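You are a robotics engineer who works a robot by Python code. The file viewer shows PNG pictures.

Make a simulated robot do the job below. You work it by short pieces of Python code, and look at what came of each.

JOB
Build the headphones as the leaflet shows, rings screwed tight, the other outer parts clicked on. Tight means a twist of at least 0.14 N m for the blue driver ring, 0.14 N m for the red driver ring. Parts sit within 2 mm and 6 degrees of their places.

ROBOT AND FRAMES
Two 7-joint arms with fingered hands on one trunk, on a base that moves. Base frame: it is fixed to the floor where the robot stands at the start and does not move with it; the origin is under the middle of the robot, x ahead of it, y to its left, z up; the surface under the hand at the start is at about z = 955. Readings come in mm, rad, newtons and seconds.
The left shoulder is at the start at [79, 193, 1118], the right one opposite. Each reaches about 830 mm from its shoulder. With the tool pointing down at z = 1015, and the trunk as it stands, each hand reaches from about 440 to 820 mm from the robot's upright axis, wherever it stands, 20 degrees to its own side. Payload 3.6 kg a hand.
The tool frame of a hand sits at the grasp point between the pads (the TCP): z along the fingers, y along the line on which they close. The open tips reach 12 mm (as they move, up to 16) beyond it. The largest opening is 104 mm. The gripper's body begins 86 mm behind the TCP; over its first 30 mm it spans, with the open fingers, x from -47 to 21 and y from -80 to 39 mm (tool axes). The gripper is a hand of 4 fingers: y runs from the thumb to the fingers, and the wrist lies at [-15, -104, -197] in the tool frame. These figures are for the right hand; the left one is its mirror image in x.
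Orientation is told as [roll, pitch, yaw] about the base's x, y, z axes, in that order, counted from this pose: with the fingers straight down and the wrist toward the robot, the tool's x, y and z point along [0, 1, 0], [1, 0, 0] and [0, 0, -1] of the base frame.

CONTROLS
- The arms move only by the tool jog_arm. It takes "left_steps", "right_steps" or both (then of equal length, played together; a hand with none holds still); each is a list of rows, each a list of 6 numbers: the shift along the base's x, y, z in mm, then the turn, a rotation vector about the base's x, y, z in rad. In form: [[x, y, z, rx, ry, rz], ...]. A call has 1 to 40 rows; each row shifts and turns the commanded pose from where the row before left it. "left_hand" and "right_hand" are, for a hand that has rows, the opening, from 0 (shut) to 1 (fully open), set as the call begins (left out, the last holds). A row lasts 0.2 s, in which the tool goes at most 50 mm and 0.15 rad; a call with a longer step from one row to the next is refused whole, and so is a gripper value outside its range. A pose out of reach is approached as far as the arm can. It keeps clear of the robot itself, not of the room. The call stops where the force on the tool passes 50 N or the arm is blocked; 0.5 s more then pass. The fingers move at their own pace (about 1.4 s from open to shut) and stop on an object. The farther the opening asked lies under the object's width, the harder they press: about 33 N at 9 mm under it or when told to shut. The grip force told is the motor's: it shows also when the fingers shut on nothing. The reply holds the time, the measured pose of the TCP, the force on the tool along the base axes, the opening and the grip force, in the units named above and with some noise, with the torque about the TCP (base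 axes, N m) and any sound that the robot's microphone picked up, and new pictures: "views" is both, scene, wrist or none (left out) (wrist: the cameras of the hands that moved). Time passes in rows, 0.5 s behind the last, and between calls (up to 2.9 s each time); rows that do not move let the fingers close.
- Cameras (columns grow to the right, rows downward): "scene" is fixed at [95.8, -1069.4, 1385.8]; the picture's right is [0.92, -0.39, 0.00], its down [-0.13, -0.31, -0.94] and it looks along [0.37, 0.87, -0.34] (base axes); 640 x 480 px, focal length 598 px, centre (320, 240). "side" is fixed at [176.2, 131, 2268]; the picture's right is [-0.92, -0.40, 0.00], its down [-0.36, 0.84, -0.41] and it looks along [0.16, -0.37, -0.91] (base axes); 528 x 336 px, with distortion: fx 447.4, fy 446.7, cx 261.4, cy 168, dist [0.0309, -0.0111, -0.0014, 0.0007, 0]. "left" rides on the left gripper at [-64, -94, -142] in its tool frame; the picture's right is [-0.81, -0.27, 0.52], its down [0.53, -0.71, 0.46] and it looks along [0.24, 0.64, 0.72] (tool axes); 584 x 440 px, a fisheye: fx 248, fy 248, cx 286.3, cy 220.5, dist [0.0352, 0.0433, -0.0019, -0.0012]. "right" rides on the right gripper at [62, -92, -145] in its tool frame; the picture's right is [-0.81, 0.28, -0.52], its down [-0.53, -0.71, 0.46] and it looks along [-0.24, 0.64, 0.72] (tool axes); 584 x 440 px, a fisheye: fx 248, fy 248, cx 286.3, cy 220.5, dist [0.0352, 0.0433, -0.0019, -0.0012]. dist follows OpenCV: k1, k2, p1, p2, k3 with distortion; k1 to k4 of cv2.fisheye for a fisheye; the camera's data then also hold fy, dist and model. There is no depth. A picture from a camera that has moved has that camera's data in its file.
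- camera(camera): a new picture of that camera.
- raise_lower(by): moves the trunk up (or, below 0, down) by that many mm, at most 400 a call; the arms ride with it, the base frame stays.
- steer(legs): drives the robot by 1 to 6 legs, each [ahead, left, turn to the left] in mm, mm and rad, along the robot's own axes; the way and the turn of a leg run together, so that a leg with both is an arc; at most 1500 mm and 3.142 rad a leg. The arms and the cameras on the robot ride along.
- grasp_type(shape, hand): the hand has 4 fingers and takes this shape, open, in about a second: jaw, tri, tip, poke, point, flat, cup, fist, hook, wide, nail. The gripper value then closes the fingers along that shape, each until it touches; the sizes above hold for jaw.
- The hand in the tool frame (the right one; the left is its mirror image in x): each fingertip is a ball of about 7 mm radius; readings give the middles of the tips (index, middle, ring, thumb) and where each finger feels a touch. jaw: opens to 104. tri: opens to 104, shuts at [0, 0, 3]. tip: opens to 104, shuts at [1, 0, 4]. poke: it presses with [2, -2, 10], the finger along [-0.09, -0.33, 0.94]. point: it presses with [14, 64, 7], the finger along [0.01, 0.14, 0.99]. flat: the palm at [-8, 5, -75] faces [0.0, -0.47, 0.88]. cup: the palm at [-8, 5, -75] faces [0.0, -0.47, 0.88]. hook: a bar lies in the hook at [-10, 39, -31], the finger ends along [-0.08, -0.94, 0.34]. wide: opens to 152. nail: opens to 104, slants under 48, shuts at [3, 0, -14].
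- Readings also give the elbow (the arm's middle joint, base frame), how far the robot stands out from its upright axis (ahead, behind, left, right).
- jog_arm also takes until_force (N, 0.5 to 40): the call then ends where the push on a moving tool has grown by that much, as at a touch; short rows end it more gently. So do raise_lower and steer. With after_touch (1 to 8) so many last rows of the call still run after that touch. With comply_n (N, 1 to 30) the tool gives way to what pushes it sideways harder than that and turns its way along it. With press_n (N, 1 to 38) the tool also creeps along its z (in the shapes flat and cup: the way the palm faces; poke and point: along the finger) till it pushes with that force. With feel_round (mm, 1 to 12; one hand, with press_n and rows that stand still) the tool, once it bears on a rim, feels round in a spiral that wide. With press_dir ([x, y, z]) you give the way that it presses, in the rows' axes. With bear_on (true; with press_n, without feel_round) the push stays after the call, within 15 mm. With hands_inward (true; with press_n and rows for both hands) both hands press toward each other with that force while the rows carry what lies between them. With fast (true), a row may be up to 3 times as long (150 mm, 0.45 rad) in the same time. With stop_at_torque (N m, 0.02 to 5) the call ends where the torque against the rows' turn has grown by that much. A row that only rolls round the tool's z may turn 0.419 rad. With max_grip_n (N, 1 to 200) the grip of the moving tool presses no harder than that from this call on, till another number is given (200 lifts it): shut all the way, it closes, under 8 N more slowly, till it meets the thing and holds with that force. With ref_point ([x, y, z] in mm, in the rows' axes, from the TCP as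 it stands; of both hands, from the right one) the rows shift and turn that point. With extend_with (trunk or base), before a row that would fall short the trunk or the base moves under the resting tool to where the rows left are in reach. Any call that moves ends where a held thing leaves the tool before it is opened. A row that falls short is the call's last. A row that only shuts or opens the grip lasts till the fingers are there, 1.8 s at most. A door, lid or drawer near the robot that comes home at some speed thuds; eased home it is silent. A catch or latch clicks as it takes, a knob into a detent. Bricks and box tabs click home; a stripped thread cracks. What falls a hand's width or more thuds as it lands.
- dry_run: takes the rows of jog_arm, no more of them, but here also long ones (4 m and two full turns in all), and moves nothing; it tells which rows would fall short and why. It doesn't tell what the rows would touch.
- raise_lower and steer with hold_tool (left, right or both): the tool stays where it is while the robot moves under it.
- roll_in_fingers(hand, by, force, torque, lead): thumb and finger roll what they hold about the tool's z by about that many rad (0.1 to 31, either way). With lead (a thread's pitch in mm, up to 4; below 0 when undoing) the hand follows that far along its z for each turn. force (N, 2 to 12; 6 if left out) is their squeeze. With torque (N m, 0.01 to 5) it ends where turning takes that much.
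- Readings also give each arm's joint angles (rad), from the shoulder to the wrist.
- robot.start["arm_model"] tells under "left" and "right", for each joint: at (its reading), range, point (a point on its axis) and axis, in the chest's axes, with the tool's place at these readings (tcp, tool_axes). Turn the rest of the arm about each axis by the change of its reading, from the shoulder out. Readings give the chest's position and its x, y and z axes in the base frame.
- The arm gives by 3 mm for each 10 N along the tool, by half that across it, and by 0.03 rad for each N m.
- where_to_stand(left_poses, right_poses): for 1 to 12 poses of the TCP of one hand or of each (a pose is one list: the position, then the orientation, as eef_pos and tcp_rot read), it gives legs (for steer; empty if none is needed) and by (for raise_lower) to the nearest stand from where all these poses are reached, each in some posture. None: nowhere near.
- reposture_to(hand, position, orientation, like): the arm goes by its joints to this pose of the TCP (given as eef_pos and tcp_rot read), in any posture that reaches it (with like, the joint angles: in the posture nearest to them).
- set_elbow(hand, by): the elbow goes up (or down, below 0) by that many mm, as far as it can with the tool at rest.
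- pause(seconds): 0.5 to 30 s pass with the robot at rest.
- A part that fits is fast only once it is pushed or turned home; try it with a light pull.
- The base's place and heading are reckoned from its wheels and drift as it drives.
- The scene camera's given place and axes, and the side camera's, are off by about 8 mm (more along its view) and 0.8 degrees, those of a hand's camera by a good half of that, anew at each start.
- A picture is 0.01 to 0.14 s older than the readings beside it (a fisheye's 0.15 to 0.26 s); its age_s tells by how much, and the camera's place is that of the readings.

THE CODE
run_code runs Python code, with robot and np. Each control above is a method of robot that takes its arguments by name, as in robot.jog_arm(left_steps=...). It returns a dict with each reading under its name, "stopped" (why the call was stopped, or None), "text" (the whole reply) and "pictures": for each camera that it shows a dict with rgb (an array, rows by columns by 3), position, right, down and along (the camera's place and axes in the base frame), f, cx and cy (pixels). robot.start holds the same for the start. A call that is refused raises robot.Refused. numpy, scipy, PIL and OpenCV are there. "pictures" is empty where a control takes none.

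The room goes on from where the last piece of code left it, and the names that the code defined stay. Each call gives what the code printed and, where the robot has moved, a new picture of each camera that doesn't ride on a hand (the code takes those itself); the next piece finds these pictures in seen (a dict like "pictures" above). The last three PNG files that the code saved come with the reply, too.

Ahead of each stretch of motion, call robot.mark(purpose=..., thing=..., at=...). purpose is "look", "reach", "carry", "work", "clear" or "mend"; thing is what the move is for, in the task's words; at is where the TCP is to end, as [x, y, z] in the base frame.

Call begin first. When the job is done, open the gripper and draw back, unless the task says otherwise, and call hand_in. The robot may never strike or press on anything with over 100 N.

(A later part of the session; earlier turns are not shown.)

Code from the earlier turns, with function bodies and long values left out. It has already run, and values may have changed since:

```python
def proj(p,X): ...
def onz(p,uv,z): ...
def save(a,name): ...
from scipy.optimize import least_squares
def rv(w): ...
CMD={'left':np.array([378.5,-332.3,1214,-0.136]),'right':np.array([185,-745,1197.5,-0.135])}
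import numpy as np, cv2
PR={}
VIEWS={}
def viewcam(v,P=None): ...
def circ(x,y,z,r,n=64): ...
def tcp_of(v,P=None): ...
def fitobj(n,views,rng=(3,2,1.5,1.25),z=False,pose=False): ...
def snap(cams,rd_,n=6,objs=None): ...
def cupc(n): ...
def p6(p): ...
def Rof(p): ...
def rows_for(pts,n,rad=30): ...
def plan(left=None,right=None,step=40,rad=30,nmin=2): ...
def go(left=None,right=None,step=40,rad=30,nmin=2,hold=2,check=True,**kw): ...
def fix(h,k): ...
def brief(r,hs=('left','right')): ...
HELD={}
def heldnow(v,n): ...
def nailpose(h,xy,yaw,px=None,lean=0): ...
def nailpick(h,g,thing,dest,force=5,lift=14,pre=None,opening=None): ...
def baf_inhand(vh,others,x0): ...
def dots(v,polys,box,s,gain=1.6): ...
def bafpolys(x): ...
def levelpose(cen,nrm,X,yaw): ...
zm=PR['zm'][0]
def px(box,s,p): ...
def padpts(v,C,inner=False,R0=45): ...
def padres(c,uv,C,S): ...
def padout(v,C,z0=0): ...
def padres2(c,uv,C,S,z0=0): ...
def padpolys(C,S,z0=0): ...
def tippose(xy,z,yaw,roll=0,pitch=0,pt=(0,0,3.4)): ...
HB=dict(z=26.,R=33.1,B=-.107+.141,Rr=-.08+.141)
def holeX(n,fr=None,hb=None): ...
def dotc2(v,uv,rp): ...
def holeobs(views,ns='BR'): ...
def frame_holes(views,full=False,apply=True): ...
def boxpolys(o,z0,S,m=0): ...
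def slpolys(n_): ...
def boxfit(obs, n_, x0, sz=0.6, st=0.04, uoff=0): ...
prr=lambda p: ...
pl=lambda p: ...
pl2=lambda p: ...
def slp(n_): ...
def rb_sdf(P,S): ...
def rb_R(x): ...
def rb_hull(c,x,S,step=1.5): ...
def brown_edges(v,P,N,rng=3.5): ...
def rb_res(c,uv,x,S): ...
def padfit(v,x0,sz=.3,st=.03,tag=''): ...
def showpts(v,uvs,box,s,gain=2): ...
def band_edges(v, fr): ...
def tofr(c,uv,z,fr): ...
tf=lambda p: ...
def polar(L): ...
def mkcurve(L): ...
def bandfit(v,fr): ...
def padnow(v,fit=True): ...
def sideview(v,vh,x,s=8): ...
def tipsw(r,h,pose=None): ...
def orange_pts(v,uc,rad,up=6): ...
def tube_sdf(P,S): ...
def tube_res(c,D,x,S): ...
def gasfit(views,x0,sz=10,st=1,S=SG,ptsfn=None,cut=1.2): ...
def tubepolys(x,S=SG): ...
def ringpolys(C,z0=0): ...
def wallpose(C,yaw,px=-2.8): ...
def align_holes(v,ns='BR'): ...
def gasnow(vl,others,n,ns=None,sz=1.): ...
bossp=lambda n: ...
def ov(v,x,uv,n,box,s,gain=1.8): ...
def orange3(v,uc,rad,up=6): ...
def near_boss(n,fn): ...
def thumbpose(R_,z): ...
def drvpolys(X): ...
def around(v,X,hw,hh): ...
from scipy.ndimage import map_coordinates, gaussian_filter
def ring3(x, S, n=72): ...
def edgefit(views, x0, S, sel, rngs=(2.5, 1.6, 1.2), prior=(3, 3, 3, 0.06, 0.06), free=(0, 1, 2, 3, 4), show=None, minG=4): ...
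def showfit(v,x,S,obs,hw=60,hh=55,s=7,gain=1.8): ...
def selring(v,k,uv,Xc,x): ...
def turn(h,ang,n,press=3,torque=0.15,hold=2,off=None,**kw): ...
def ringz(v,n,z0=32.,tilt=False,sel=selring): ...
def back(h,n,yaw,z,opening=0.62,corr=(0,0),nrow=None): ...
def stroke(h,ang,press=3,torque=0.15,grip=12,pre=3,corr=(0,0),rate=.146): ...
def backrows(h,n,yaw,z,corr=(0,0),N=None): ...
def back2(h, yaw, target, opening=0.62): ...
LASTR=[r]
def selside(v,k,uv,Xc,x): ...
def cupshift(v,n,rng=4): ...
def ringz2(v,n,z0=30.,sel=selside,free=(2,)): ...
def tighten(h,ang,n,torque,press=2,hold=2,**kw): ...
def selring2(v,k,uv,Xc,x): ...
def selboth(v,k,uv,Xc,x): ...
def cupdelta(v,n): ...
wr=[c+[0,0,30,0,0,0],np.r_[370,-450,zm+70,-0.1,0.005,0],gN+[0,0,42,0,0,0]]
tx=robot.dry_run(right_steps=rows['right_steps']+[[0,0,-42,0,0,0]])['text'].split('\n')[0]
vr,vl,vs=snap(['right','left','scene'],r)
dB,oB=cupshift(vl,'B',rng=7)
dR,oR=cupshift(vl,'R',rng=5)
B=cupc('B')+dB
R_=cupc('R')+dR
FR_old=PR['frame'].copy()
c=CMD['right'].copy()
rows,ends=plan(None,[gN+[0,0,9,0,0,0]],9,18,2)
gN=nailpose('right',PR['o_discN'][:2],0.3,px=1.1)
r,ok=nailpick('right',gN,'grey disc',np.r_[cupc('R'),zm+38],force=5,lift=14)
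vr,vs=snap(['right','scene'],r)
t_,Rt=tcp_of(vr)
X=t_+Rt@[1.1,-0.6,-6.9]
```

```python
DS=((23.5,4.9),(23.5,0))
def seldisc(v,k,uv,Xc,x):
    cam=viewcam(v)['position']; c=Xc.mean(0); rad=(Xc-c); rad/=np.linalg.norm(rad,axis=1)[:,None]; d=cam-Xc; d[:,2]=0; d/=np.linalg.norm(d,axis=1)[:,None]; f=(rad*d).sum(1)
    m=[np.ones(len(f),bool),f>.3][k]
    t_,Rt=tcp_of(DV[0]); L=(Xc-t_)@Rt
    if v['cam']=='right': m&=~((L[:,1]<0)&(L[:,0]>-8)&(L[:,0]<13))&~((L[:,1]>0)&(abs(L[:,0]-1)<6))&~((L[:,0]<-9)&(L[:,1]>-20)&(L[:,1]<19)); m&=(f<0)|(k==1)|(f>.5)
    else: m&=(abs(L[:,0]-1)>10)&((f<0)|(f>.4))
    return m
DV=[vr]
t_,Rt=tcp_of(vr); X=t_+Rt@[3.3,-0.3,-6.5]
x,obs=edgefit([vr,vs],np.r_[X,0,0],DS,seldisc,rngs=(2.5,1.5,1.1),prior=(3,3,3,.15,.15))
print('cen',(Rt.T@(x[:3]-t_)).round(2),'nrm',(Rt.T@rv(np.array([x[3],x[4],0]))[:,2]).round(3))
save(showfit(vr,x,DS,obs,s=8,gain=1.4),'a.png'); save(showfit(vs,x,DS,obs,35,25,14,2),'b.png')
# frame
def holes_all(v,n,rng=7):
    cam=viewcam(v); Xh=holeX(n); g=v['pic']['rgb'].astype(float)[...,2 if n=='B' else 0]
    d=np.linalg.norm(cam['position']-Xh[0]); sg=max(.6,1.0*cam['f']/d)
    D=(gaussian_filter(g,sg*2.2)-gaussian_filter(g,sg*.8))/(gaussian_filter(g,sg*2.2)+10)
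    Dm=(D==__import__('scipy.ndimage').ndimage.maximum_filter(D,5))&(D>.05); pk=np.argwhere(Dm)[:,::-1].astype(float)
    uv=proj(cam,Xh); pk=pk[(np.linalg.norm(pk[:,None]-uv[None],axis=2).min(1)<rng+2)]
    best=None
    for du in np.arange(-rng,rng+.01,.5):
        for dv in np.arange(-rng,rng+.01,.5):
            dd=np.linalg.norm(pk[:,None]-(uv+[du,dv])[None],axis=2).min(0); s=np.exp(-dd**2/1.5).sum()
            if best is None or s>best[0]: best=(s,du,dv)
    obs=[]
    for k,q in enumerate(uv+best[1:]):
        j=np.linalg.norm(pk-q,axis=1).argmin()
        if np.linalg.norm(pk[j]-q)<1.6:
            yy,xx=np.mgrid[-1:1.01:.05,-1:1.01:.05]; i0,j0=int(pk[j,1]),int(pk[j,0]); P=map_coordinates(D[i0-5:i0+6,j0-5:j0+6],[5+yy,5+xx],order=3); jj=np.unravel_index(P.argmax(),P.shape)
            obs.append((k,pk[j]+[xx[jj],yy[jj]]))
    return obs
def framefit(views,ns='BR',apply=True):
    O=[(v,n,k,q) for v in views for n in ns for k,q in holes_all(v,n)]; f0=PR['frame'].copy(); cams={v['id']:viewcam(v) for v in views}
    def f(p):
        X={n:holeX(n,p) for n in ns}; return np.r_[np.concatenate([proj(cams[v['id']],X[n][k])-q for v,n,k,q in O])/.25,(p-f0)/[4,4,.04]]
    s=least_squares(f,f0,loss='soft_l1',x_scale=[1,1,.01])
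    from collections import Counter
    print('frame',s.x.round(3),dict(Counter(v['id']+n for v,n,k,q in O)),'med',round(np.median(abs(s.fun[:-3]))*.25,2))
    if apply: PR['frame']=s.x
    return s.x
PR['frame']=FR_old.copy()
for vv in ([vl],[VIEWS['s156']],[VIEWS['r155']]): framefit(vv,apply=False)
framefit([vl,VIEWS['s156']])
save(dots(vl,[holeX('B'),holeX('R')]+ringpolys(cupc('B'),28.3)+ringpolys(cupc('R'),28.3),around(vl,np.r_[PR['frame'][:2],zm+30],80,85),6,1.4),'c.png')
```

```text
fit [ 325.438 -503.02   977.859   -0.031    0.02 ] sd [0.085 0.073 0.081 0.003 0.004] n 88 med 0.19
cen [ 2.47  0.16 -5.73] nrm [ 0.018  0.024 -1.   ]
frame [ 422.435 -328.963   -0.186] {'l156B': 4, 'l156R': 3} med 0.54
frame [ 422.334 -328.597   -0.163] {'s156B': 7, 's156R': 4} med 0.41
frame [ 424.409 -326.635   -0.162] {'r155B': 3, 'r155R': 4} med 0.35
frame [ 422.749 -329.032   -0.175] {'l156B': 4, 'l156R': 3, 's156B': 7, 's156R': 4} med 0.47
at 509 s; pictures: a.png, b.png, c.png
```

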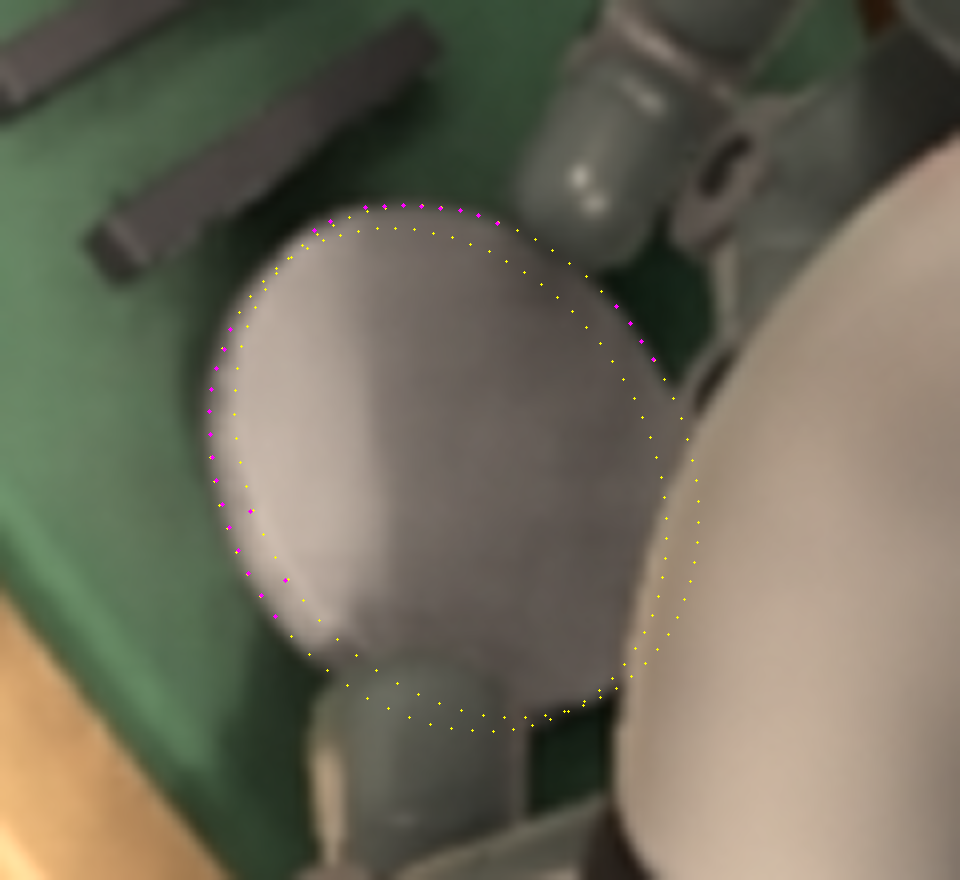

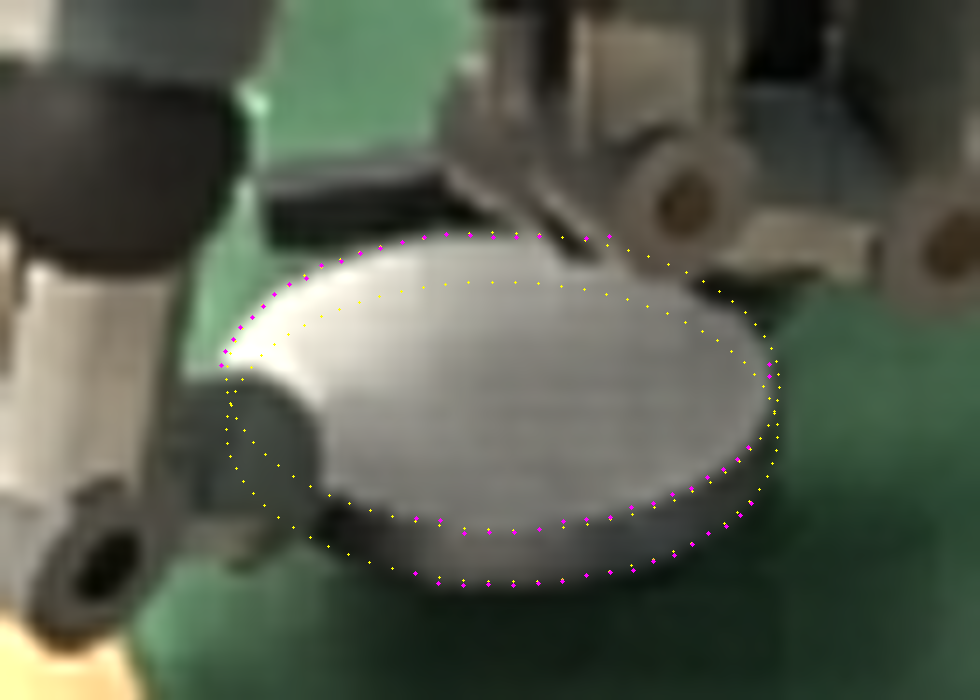

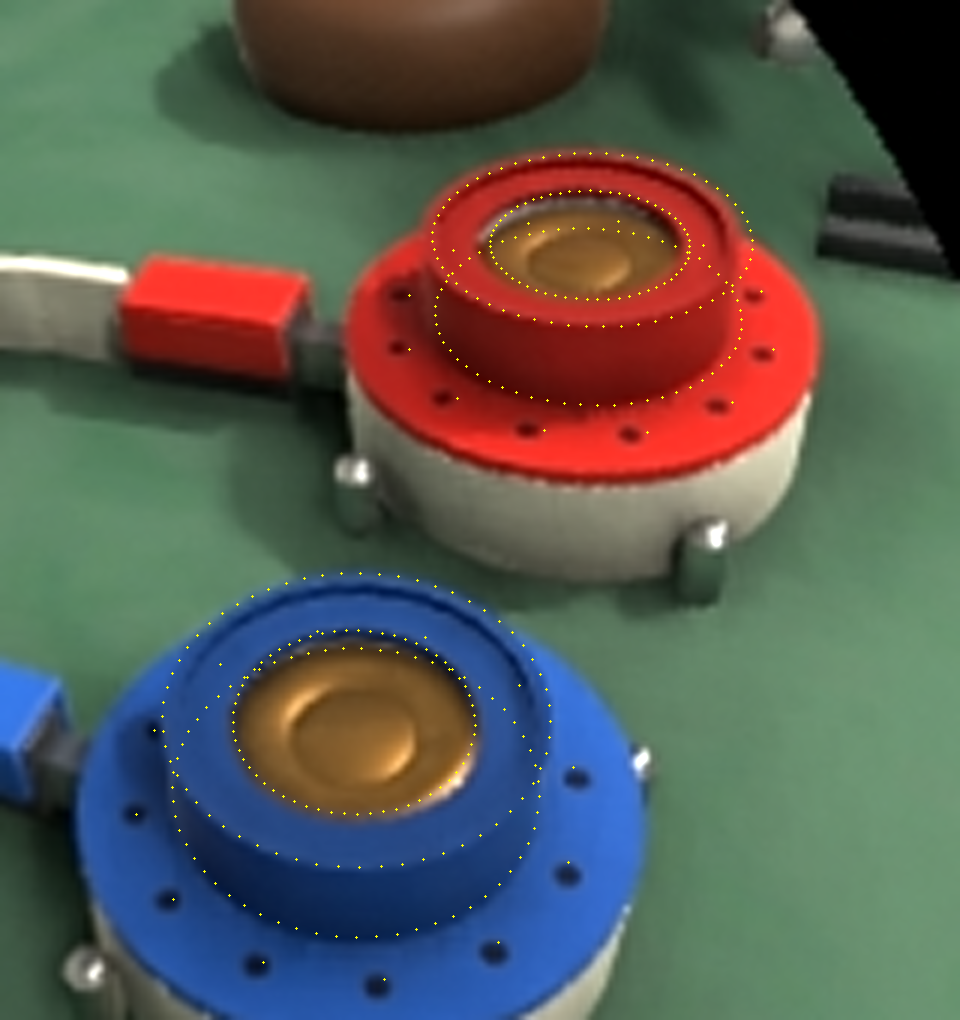

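```python
print(HB)
PR['frame']=FR_old.copy()
def cupfit(v,n,x0=None):
    cam=viewcam(v); g=v['pic']['rgb'].astype(float)[...,2 if n=='B' else 0]; Xh=holeX(n); C=Xh.mean(0)
    d=np.linalg.norm(cam['position']-C); sg=max(.6,1.0*cam['f']/d)
    D=(gaussian_filter(g,sg*2.2)-gaussian_filter(g,sg*.8))/(gaussian_filter(g,sg*2.2)+10)
    from scipy.ndimage import maximum_filter
    pk=np.argwhere((D==maximum_filter(D,5))&(D>.05))[:,::-1].astype(float); uv=proj(cam,Xh); pk=pk[np.linalg.norm(pk[:,None]-uv[None],axis=2).min(1)<10]
    Q=[]
    for p in pk:
        yy,xx=np.mgrid[-1:1.01:.05,-1:1.01:.05]; i0,j0=int(p[1]),int(p[0])
        if min(i0,j0)<6 or i0>D.shape[0]-7 or j0>D.shape[1]-7: continue
        P=map_coordinates(D[i0-5:i0+6,j0-5:j0+6],[5+yy,5+xx],order=3); jj=np.unravel_index(P.argmax(),P.shape); Q.append(p+[xx[jj],yy[jj]])
    Q=np.array(Q); W=np.array([onz(cam,q,C[2])[:2] for q in Q])
    mod=lambda p:(Xh-C)[:,:2]@np.array([[np.cos(p[2]),np.sin(p[2])],[-np.sin(p[2]),np.cos(p[2])]])+C[:2]+p[:2]
    best=max(((np.exp(-np.linalg.norm(W[:,None]-mod(np.array([a,b,t]))[None],axis=2).min(0)**2/1.2).sum(),a,b,t) for a in np.arange(-5,5.1,.7) for b in np.arange(-5,5.1,.7) for t in np.arange(-.16,.161,.02)))
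    p=np.array(best[1:]); dd=np.linalg.norm(W[:,None]-mod(p)[None],axis=2); ks=[k for k in range(12) if dd[:,k].min()<1.6]; js=dd.argmin(0)
    s=least_squares(lambda p:np.concatenate([proj(cam,np.r_[mod(p)[k],C[2]])-Q[js[k]] for k in ks])/.25,p,loss='soft_l1',x_scale=[1,1,.03])
    return np.r_[C[:2]+s.x[:2],s.x[2]],len(ks),np.median(abs(s.fun))*.25
for k in ('l125','l127','l145','l146','l148','l151','l155','l156','s156','r155'):
    v=VIEWS[k]; o={}
    for n in 'BR':
        try: o[n]=cupfit(v,n)
        except Exception as e: o[n]=(np.full(3,np.nan),0,0)
    d=o['B'][0][:2]-o['R'][0][:2]; th=np.arctan2(-d[0],d[1])
    print(k,'B',o['B'][0].round(3),o['B'][1],round(o['B'][2],2),'R',o['R'][0].round(3),o['R'][1],round(o['R'][2],2),'dist',round(np.linalg.norm(d),1),'frame turn',round(th-FR_old[2],3))
```

```text
{'z': np.float64(26.63024993256523), 'R': np.float64(33.01806371713354), 'B': np.float64(0.030761873967276383), 'Rr': np.float64(0.05272600024874207)}
l125 B [ 429.247 -267.826   -0.005] 8 0.06 R [ 412.671 -385.881    0.   ] 6 0.12 dist 119.2 frame turn -0.007
l127 B [ 429.331 -267.597   -0.   ] 10 0.05 R [ 412.862 -385.756   -0.001] 6 0.07 dist 119.3 frame turn -0.006
l145 B [ 430.365 -268.326   -0.054] 8 0.08 R [ 414.239 -387.558    0.001] 8 0.05 dist 120.3 frame turn -0.002
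l146 B [ 430.381 -268.345   -0.053] 8 0.09 R [ 414.162 -387.484   -0.001] 8 0.07 dist 120.2 frame turn -0.003
l148 B [ 430.331 -268.452   -0.058] 9 0.09 R [ 414.518 -387.827    0.011] 6 0.08 dist 120.4 frame turn 0.001
l151 B [ 430.697 -268.938   -0.057] 9 0.1 R [ 414.747 -388.012    0.002] 6 0.04 dist 120.1 frame turn -0.001
l155 B [ 432.938 -268.835   -0.072] 8 0.05 R [ 414.746 -387.843   -0.037] 6 0.04 dist 120.4 frame turn -0.019
l156 B [ 432.84  -268.786   -0.076] 8 0.09 R [ 414.058 -387.419   -0.075] 8 0.06 dist 120.1 frame turn -0.025
s156 B [ 433.047 -268.308   -0.076] 2 0.03 R [ 413.247 -387.847   -0.069] 5 0.06 dist 121.2 frame turn -0.032
r155 B [ 432.721 -267.592   -0.073] 7 0.02 R [ 414.498 -386.254   -0.038] 5 0.04 dist 120.1 frame turn -0.02
at 509 s; pictures: none, as the robot has not moved
```

```python
PR['frame']=np.array([423.45,-328.1,FR_old[2]-0.025]); HB['B']-=0.051; HB['Rr']-=0.050; print(HB,PR['frame'])
frame_holes([vl],apply=False)
HELD['right']=dict(cen=np.array([2.47,0.16,-5.73]),yaw=None,nrm=np.array([0.012,0.018,-1.]))
fix('right',vr); CMD['right'][4:]=[-0.006,0.003]; c=CMD['right'].copy()
H=HELD['right']; gp=levelpose(H['cen'],H['nrm'],np.r_[cupc('R'),zm+49.5],0.3); print(gp)
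robot.mark(purpose="carry",thing="grey disc",at=[float(x) for x in gp[:3]])
r=go(right=[c+[4,5,40,0,0,0],gp+[-12,-16,12,0,0,0],gp],step=30,rad=18); LASTR[0]=r
vr,vl,vs=snap(['right','left','scene'],r); fix('right',vr); DV[0]=vr
e,z=heldnow(vr,'R'); t_,Rt=tcp_of(vr); X=t_+Rt@H['cen']
save(dots(vr,ring3(np.r_[X,0,0],DS),around(vr,X,65,60),7,1.4),'a.png')
save(dots(vl,ring3(np.r_[X,0,0],DS),around(vl,X,45,40),10,1.6),'b.png')
save(dots(vs,ring3(np.r_[X,0,0],DS),around(vs,X,45,35),10,2),'c.png')
```

```text
{'z': np.float64(26.63024993256523), 'R': np.float64(33.01806371713354), 'B': np.float64(-0.020238126032723614), 'Rr': np.float64(0.002726000248742068)} [ 423.45  -328.1     -0.157]
frame [ 423.824 -328.274   -0.152]  {'l156B': 6, 'l156R': 3} med px 0.2
[ 414.693 -389.759 1011.057    0.3      0.012   -0.018]
t 511.4 
  right [415.3, -390.2, 1012.8] [0.012, -0.014, 0.3] F [0.57, 0.37, 0.13] M [-0.01, 0.02, 0.01] w 41.9 g 4.9 tips [1.5, 27.7, -13.9] [0.6, -28.0, -14.2] touch [[0.7, 24.7, -7.3], None, None, [-0.3, -22.7, -7.6]]
r159 tcp [ 415.04 -388.58 1010.05] [ 0.009 -0.015  0.297] n 216 med 0.12 corr [ 1.2  2.8 -1.6] sd [0.2  0.15 0.12]
l159 tcp [ 517.08 -125.01 1033.23] [ 0.004 -0.026 -0.607] n 214 med 0.13 corr [ 0.5  0.3 -0. ] sd [0.13 0.12 0.18]
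part at u,w [0.17 1.24] z 48.49 yaw None
at 511 s; pictures: scene, side, a.png, b.png, c.png
```

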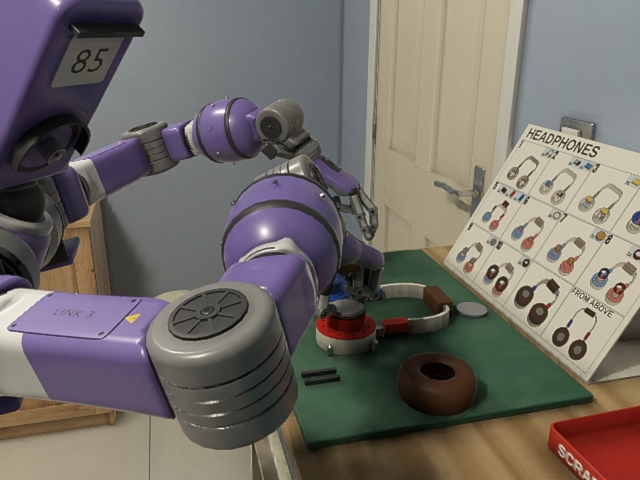

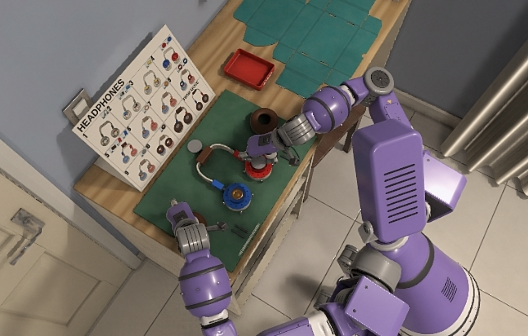

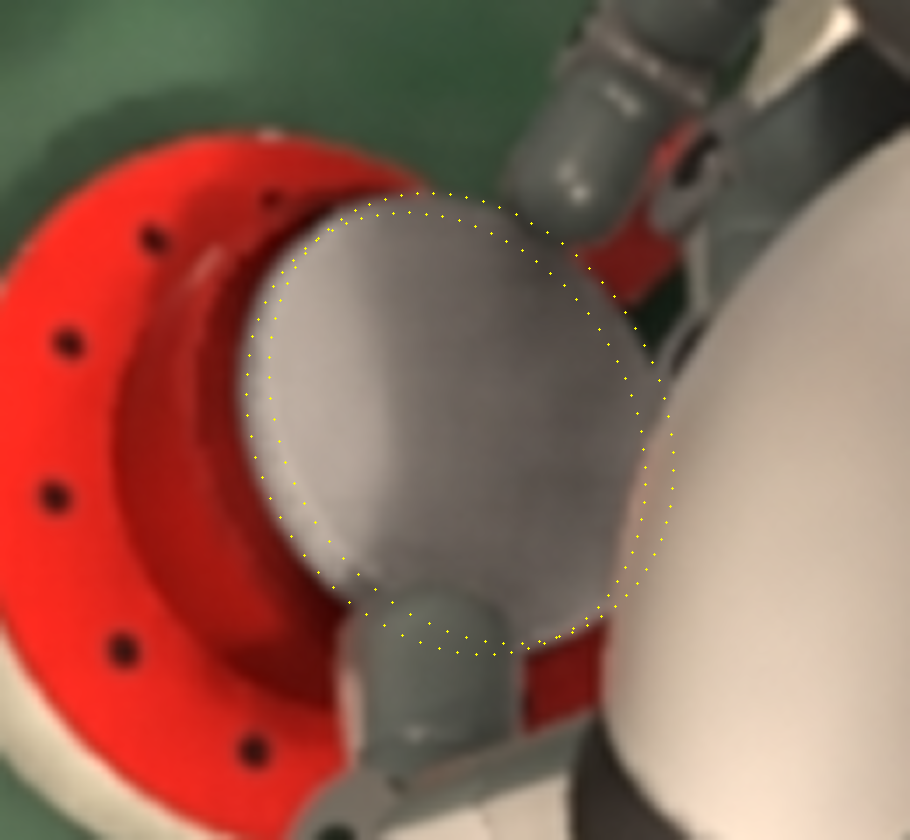

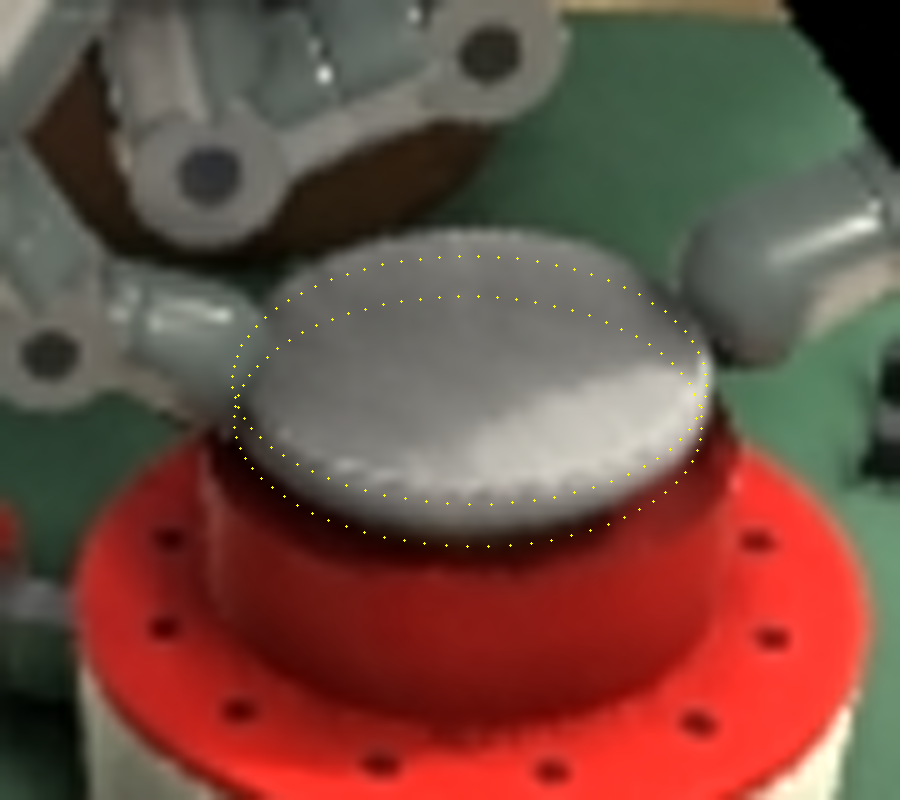

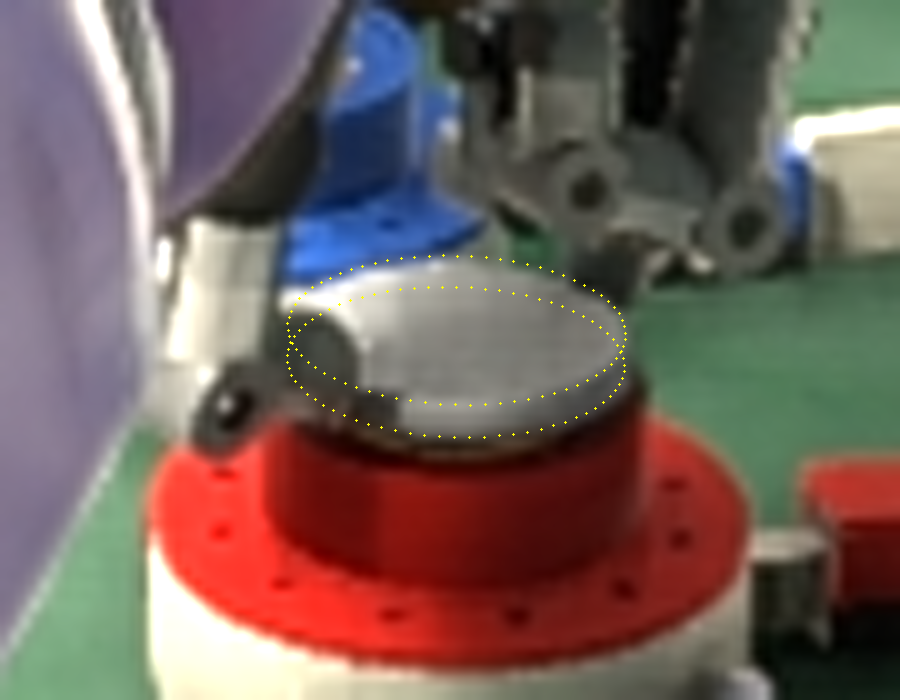

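```python
def shiftview(v,n):
    # put this view's cup where the model has it, by moving the camera sideways
    p,k,m=cupfit(v,n); d=p[:2]-cupc(n); print(v['id'],'cup off',d.round(2),'phase',p[2].round(3),k,round(m,2)); return np.r_[d,0]
def edgefit2(views,x0,S,sel,offs,rngs=(2.5,1.6,1.2),prior=(3,3,3,.15,.15),free=(0,1,2,3,4),minG=4):
    x=np.array(x0,float); free=list(free); cams={}
    for v in views:
        c=dict(viewcam(v)); c['position']=c['position']-offs[v['id']]; cams[v['id']]=c
    for g in rngs:
        obs=[]
        for v in views:
            cam=cams[v['id']]; img=gaussian_filter(v['pic']['rgb'].astype(float),(.5,.5,0))
            for k,Xc in enumerate(ring3(x,S)):
                uv=proj(cam,Xc); tg=np.roll(uv,-1,0)-np.roll(uv,1,0); nn=np.c_[tg[:,1],-tg[:,0]]; nn/=np.linalg.norm(nn,axis=1)[:,None]
                for i in np.where(sel(v,k,uv,Xc,x))[0]:
                    s=np.arange(-g-.5,g+.51,.25); P=uv[i]+s[:,None]*nn[i]
                    pr=np.stack([map_coordinates(img[...,c],[P[:,1],P[:,0]],order=1) for c in range(3)],1)
                    G=np.linalg.norm(pr[4:]-pr[:-4],axis=1); j=np.argmax(G)
                    if 0<j<len(G)-1 and G[j]>minG:
                        w=np.clip(G-.6*G[j],0,None); lo,hi=max(0,j-4),j+5; so=(s[2:-2][lo:hi]*w[lo:hi]).sum()/w[lo:hi].sum()
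                        obs.append((v,cam,k,i,uv[i]+so*nn[i],nn[i]))
        def f(p):
            y=x.copy(); y[free]=p; C=ring3(y,S); U={v['id']:[proj(cams[v['id']],c) for c in C] for v in views}
            return np.r_[[(U[v['id']][k][i]-q)@n_/.25 for v,cam,k,i,q,n_ in obs],((y-x0)/prior)[free]]
        s_=least_squares(f,x[free],loss='soft_l1'); x[free]=s_.x
    print('fit',(x-[0,0,zm,0,0]).round(3),'n',len(obs),'med',round(np.median(abs(s_.fun[:len(obs)]))*.25,2))
    return x,obs
def show2(v,x,S,obs,offs,hw,hh,s,gain): return showfit(v,x+np.r_[offs[v['id']],0,0],S,obs,hw,hh,s,gain)
def seldisc(v,k,uv,Xc,x):
    cam=viewcam(v)['position']; c=Xc.mean(0); rad=(Xc-c); rad/=np.linalg.norm(rad,axis=1)[:,None]; d=cam-Xc; d[:,2]=0; d/=np.linalg.norm(d,axis=1)[:,None]; f=(rad*d).sum(1)
    m=[f<0,f>.2][k]
    t_,Rt=tcp_of(DV[0]); L=(Xc-t_)@Rt
    if v['cam']=='right': m&=~((L[:,1]<0)&(L[:,0]>-8)&(L[:,0]<13))&~((L[:,1]>0)&(abs(L[:,0]-1)<6))&~((L[:,0]<-9)&(L[:,1]>-20)&(L[:,1]<19))
    else: m&=(abs(L[:,0]-1)>10)
    return m
offs={v['id']:shiftview(v,'R') for v in (vr,vl,vs)}
x,obs=edgefit2([vr,vl,vs],np.r_[X+[0,-1,1],-.04,0],DS,seldisc,offs)
print('disc-cup',x[:2]-cupc('R'))
save(show2(vr,x,DS,obs,offs,55,50,8,1.4),'a.png'); save(show2(vl,x,DS,obs,offs,38,30,12,1.6),'b.png'); save(show2(vs,x,DS,obs,offs,35,25,12,2),'c.png')
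```

```text
r159 cup off [-0.23  3.76] phase 0.001 7 0.2
l159 cup off [ 0.07 -0.06] phase -0.001 8 0.04
s159 cup off [-0.97 -0.11] phase 0.021 7 0.08
fit [ 413.995 -389.329   49.358   -0.032    0.03 ] n 119 med 0.2
disc-cup [-0.043 -1.881]
at 511 s; pictures: a.png, b.png, c.png
```

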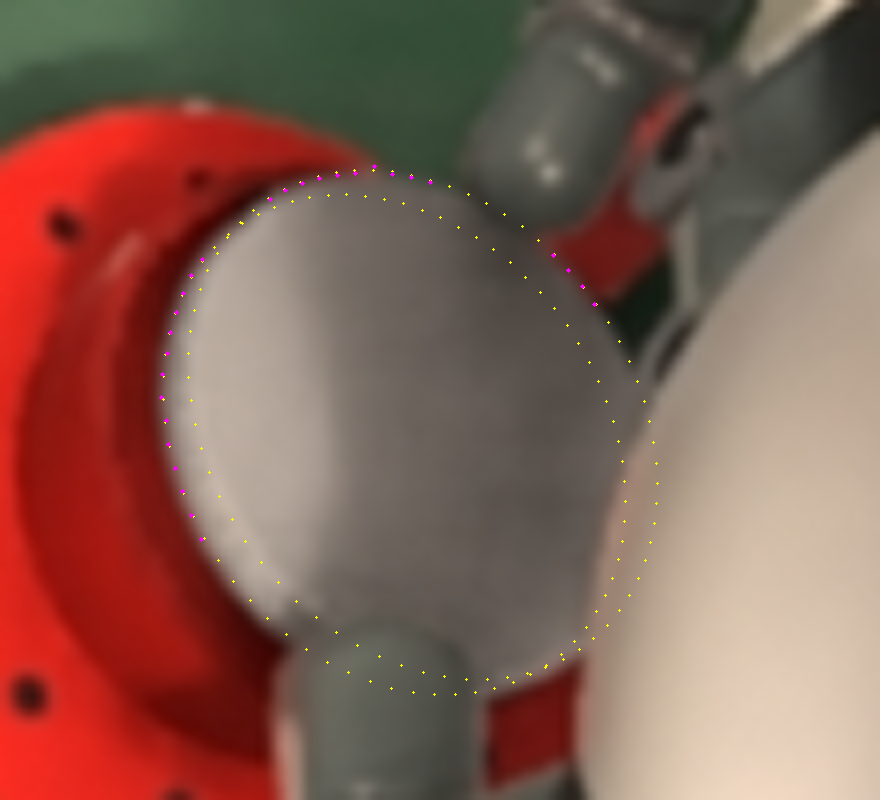

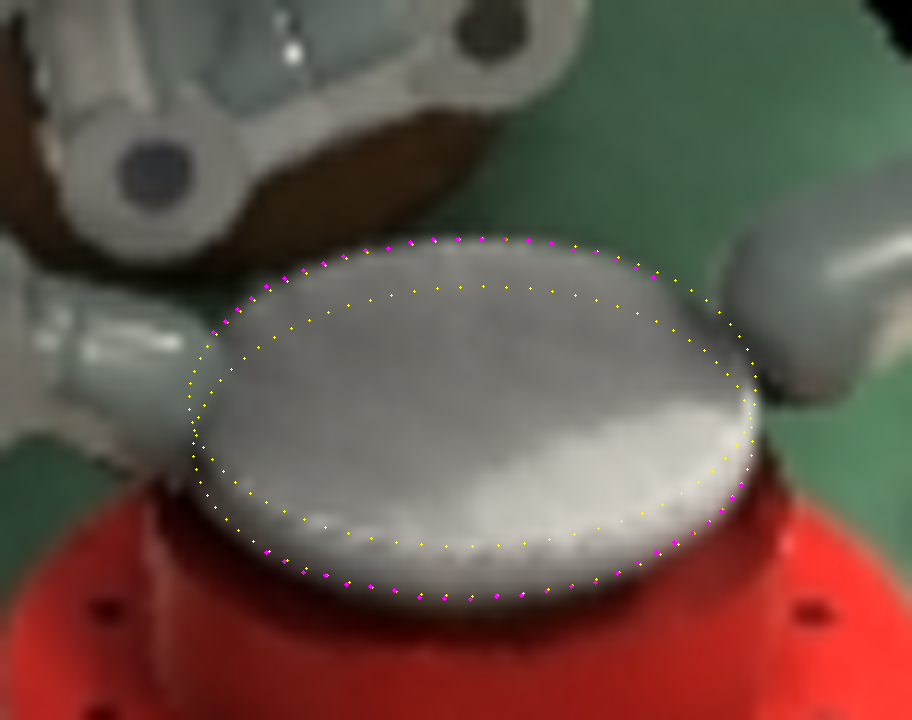

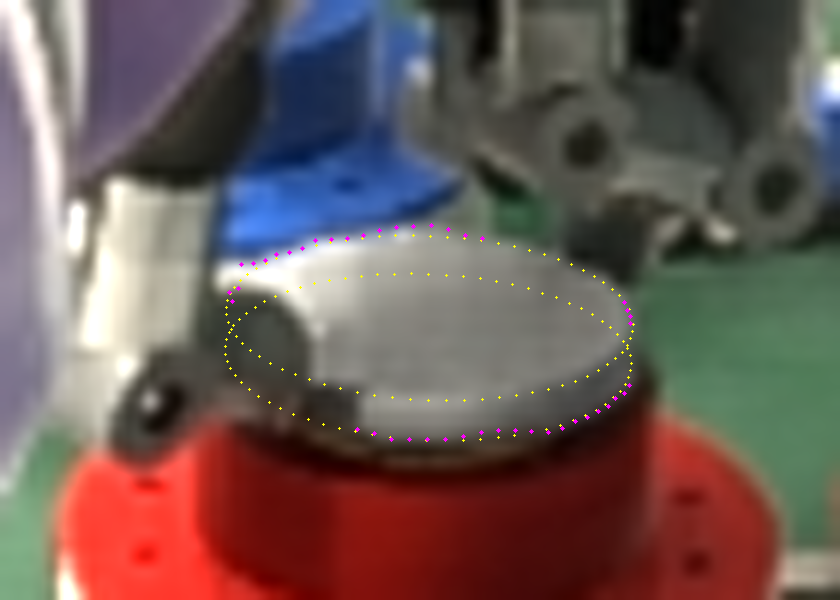

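```python
robot.mark(purpose="carry",thing="grey disc",at=[415.0,-388.0,1006.0])
t_,Rt=tcp_of(vr); ref=Rt@HELD['right']['cen']
rr=[[0.0,1.0,-0.8,0.014,-0.012,0],[0.05,0.9,-0.8,0.014,-0.012,0]]+[[0,0,-1.1,0,0,0]]*5+[[0]*6]
r=robot.jog_arm(right_steps=rr,ref_point=[float(a) for a in ref],until_force=3); brief(r,['right']); LASTR[0]=r
vr,vl,vs=snap(['right','left','scene'],r); DV[0]=vr
offs={v['id']:shiftview(v,'R') for v in (vr,vl,vs)}
dz=r['right_eef_pos'][2]-1012.8
x,obs=edgefit2([vr,vl,vs],np.r_[cupc('R'),zm+49.4+dz,0,0],DS,seldisc,offs)
print('disc-cup',x[:2]-cupc('R'))
save(show2(vr,x,DS,obs,offs,55,50,8,1.4),'a.png'); save(show2(vl,x,DS,obs,offs,38,30,12,1.6),'b.png'); save(show2(vs,x,DS,obs,offs,35,25,12,2),'c.png')
```

```text
t 513.2 
  right [414.5, -388.0, 1006.7] [0.033, -0.05, 0.298] F [0.7, -0.8, 0.9] M [-0.02, 0.01, -0.02] w 42.0 g 4.9 tips [1.5, 27.7, -13.9] [0.6, -28.0, -14.2] touch [[0.1, 24.6, -7.3], None, None, [-1.3, -22.9, -8.4]]
r160 tcp [ 415.37 -389.94 1007.11] [ 0.032 -0.047  0.302] n 219 med 0.17 corr [0.4 1.6 1.2] sd [0.24 0.15 0.14]
l160 tcp [ 516.89 -125.15 1033.4 ] [ 0.004 -0.027 -0.607] n 215 med 0.12 corr [0.3 0.  0.3] sd [0.12 0.12 0.18]
r160 cup off [ 0.57 -0.06] phase 0.009 6 0.08
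l160 cup off [ 0.11 -0.07] phase 0.002 9 0.11
s160 cup off [-0.6  -0.42] phase -0.001 7 0.06
fit [ 413.744 -387.223   45.698    0.04     0.006] n 105 med 0.19
disc-cup [-0.294  0.226]
at 513 s; pictures: scene, side, a.png, b.png, c.png
```

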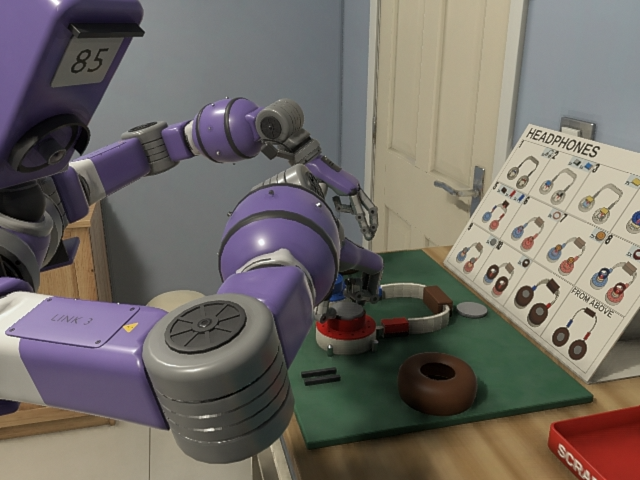

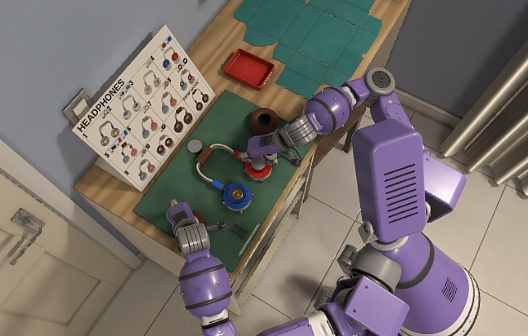

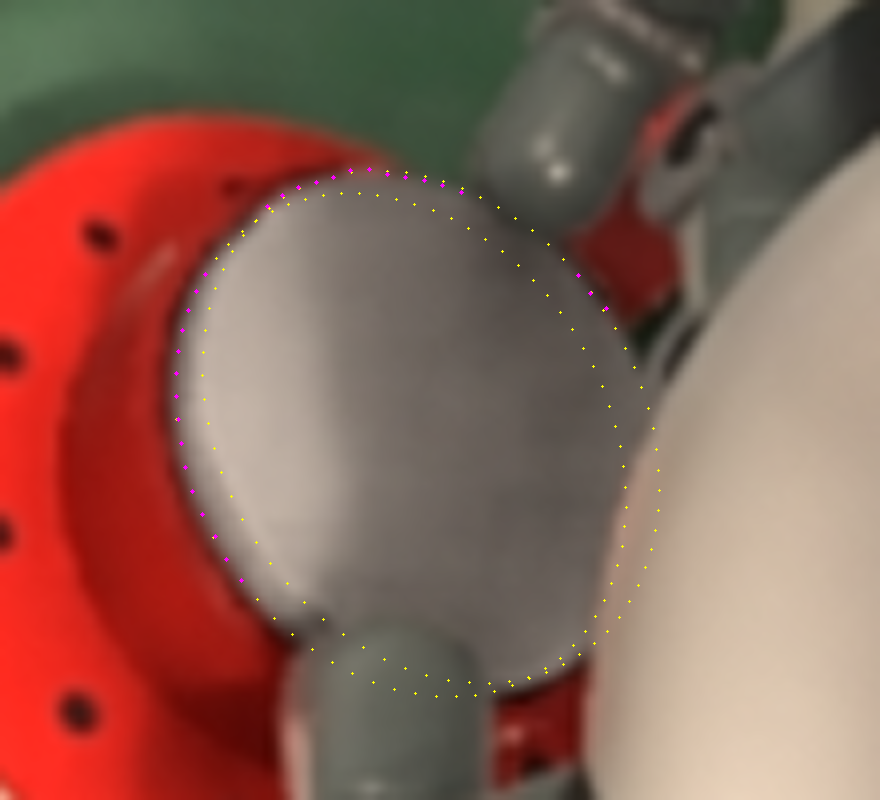

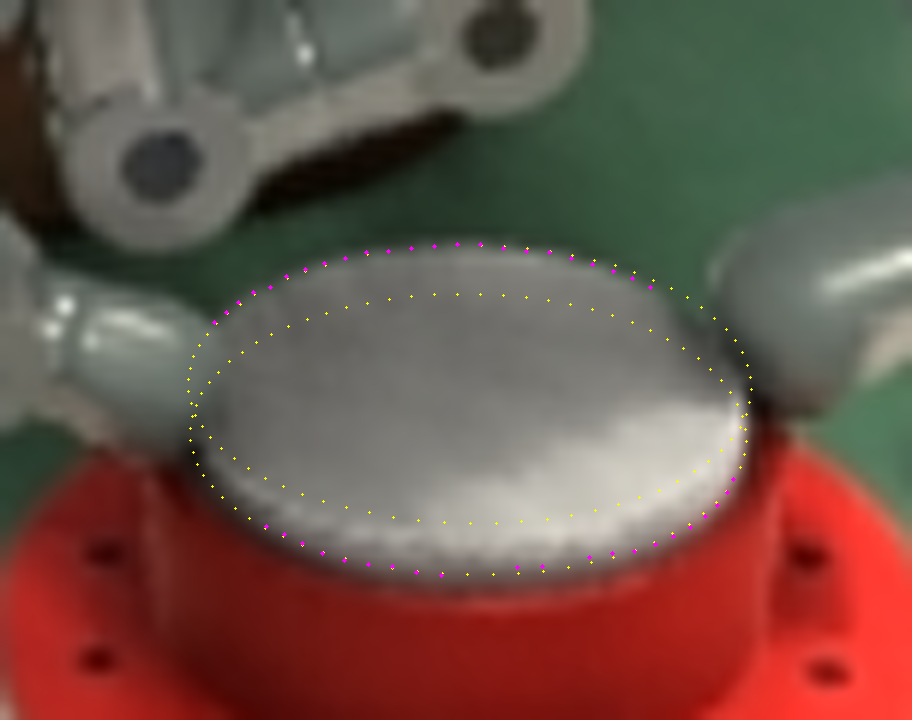

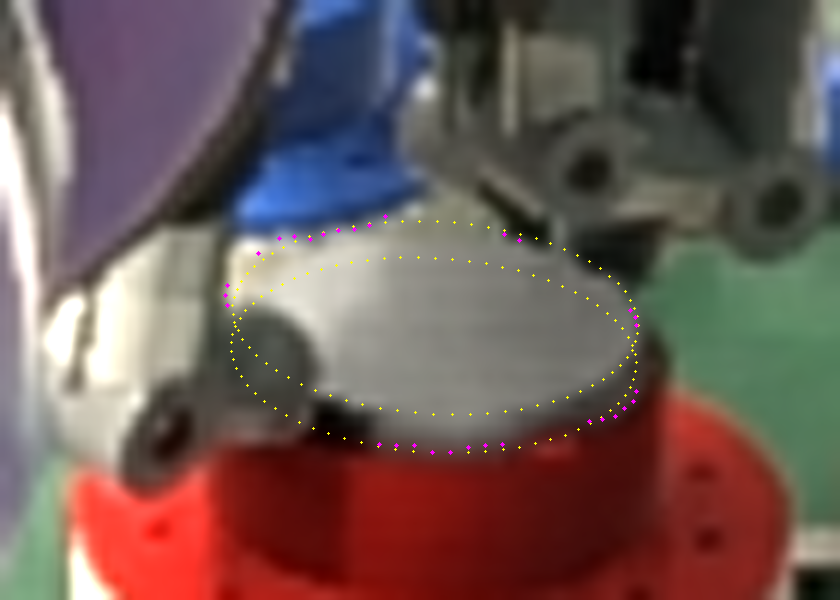

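```python
robot.mark(purpose="clear",thing="grey disc",at=[414.5,-388.0,1017.0])
rr=[[0]*6,[0,0,1.0,0,0,0],[0,0,1.5,0,0,0],[0,0,4,-0.012,0.02,0],[0,0,4,-0.012,0.02,0],[0]*6,[0]*6]
r=robot.jog_arm(right_steps=rr,right_hand=0.49,max_grip_n=10); brief(r,['right']); LASTR[0]=r
vr,vl,vs=snap(['right','left','scene'],r); DV[0]=vr
offs={v['id']:shiftview(v,'R') for v in (vr,vl,vs)}
def seldisc0(v,k,uv,Xc,x):
    cam=viewcam(v)['position']; c=Xc.mean(0); rad=(Xc-c); rad/=np.linalg.norm(rad,axis=1)[:,None]; d=cam-Xc; d[:,2]=0; d/=np.linalg.norm(d,axis=1)[:,None]; f=(rad*d).sum(1)
    return seldisc(v,0,uv,Xc,x) if k==0 else np.zeros(len(f),bool)
x,obs=edgefit2([vr,vl,vs],np.r_[cupc('R'),zm+43,0,0],DS,seldisc0,offs)
print('disc-cup',x[:2]-cupc('R'))
save(show2(vr,x,DS,obs,offs,55,50,8,1.4),'a.png'); save(show2(vl,x,DS,obs,offs,38,30,12,1.6),'b.png'); save(show2(vs,x,DS,obs,offs,35,25,12,2),'c.png')
```

```text
t 515.6 
  right [415.0, -387.3, 1016.5] [0.025, -0.009, 0.299] F [0.11, -0.11, -0.22] M [0.0, 0.0, 0.0] w 51.0 g 0.1 tips [1.2, 31.8, -11.1] [0.4, -33.9, -14.1] touch None
r161 tcp [ 415.29 -387.46 1015.93] [ 0.022 -0.009  0.299] n 304 med 0.11 corr [ 0.1  0.4 -0. ] sd [0.06 0.17 0.09]
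l161 tcp [ 516.79 -125.07 1032.92] [ 0.003 -0.026 -0.607] n 213 med 0.13 corr [0.2 0.3 0. ] sd [0.13 0.12 0.18]
r161 cup off [-0.19  0.94] phase 0.003 7 0.05
l161 cup off [ 0.06 -0.07] phase 0.0 8 0.04
s161 cup off [-0.72 -0.46] phase 0.003 8 0.03
fit [ 414.464 -386.936   44.317   -0.005   -0.005] n 57 med 0.12
disc-cup [0.426 0.513]
at 516 s; pictures: scene, side, a.png, b.png, c.png
```

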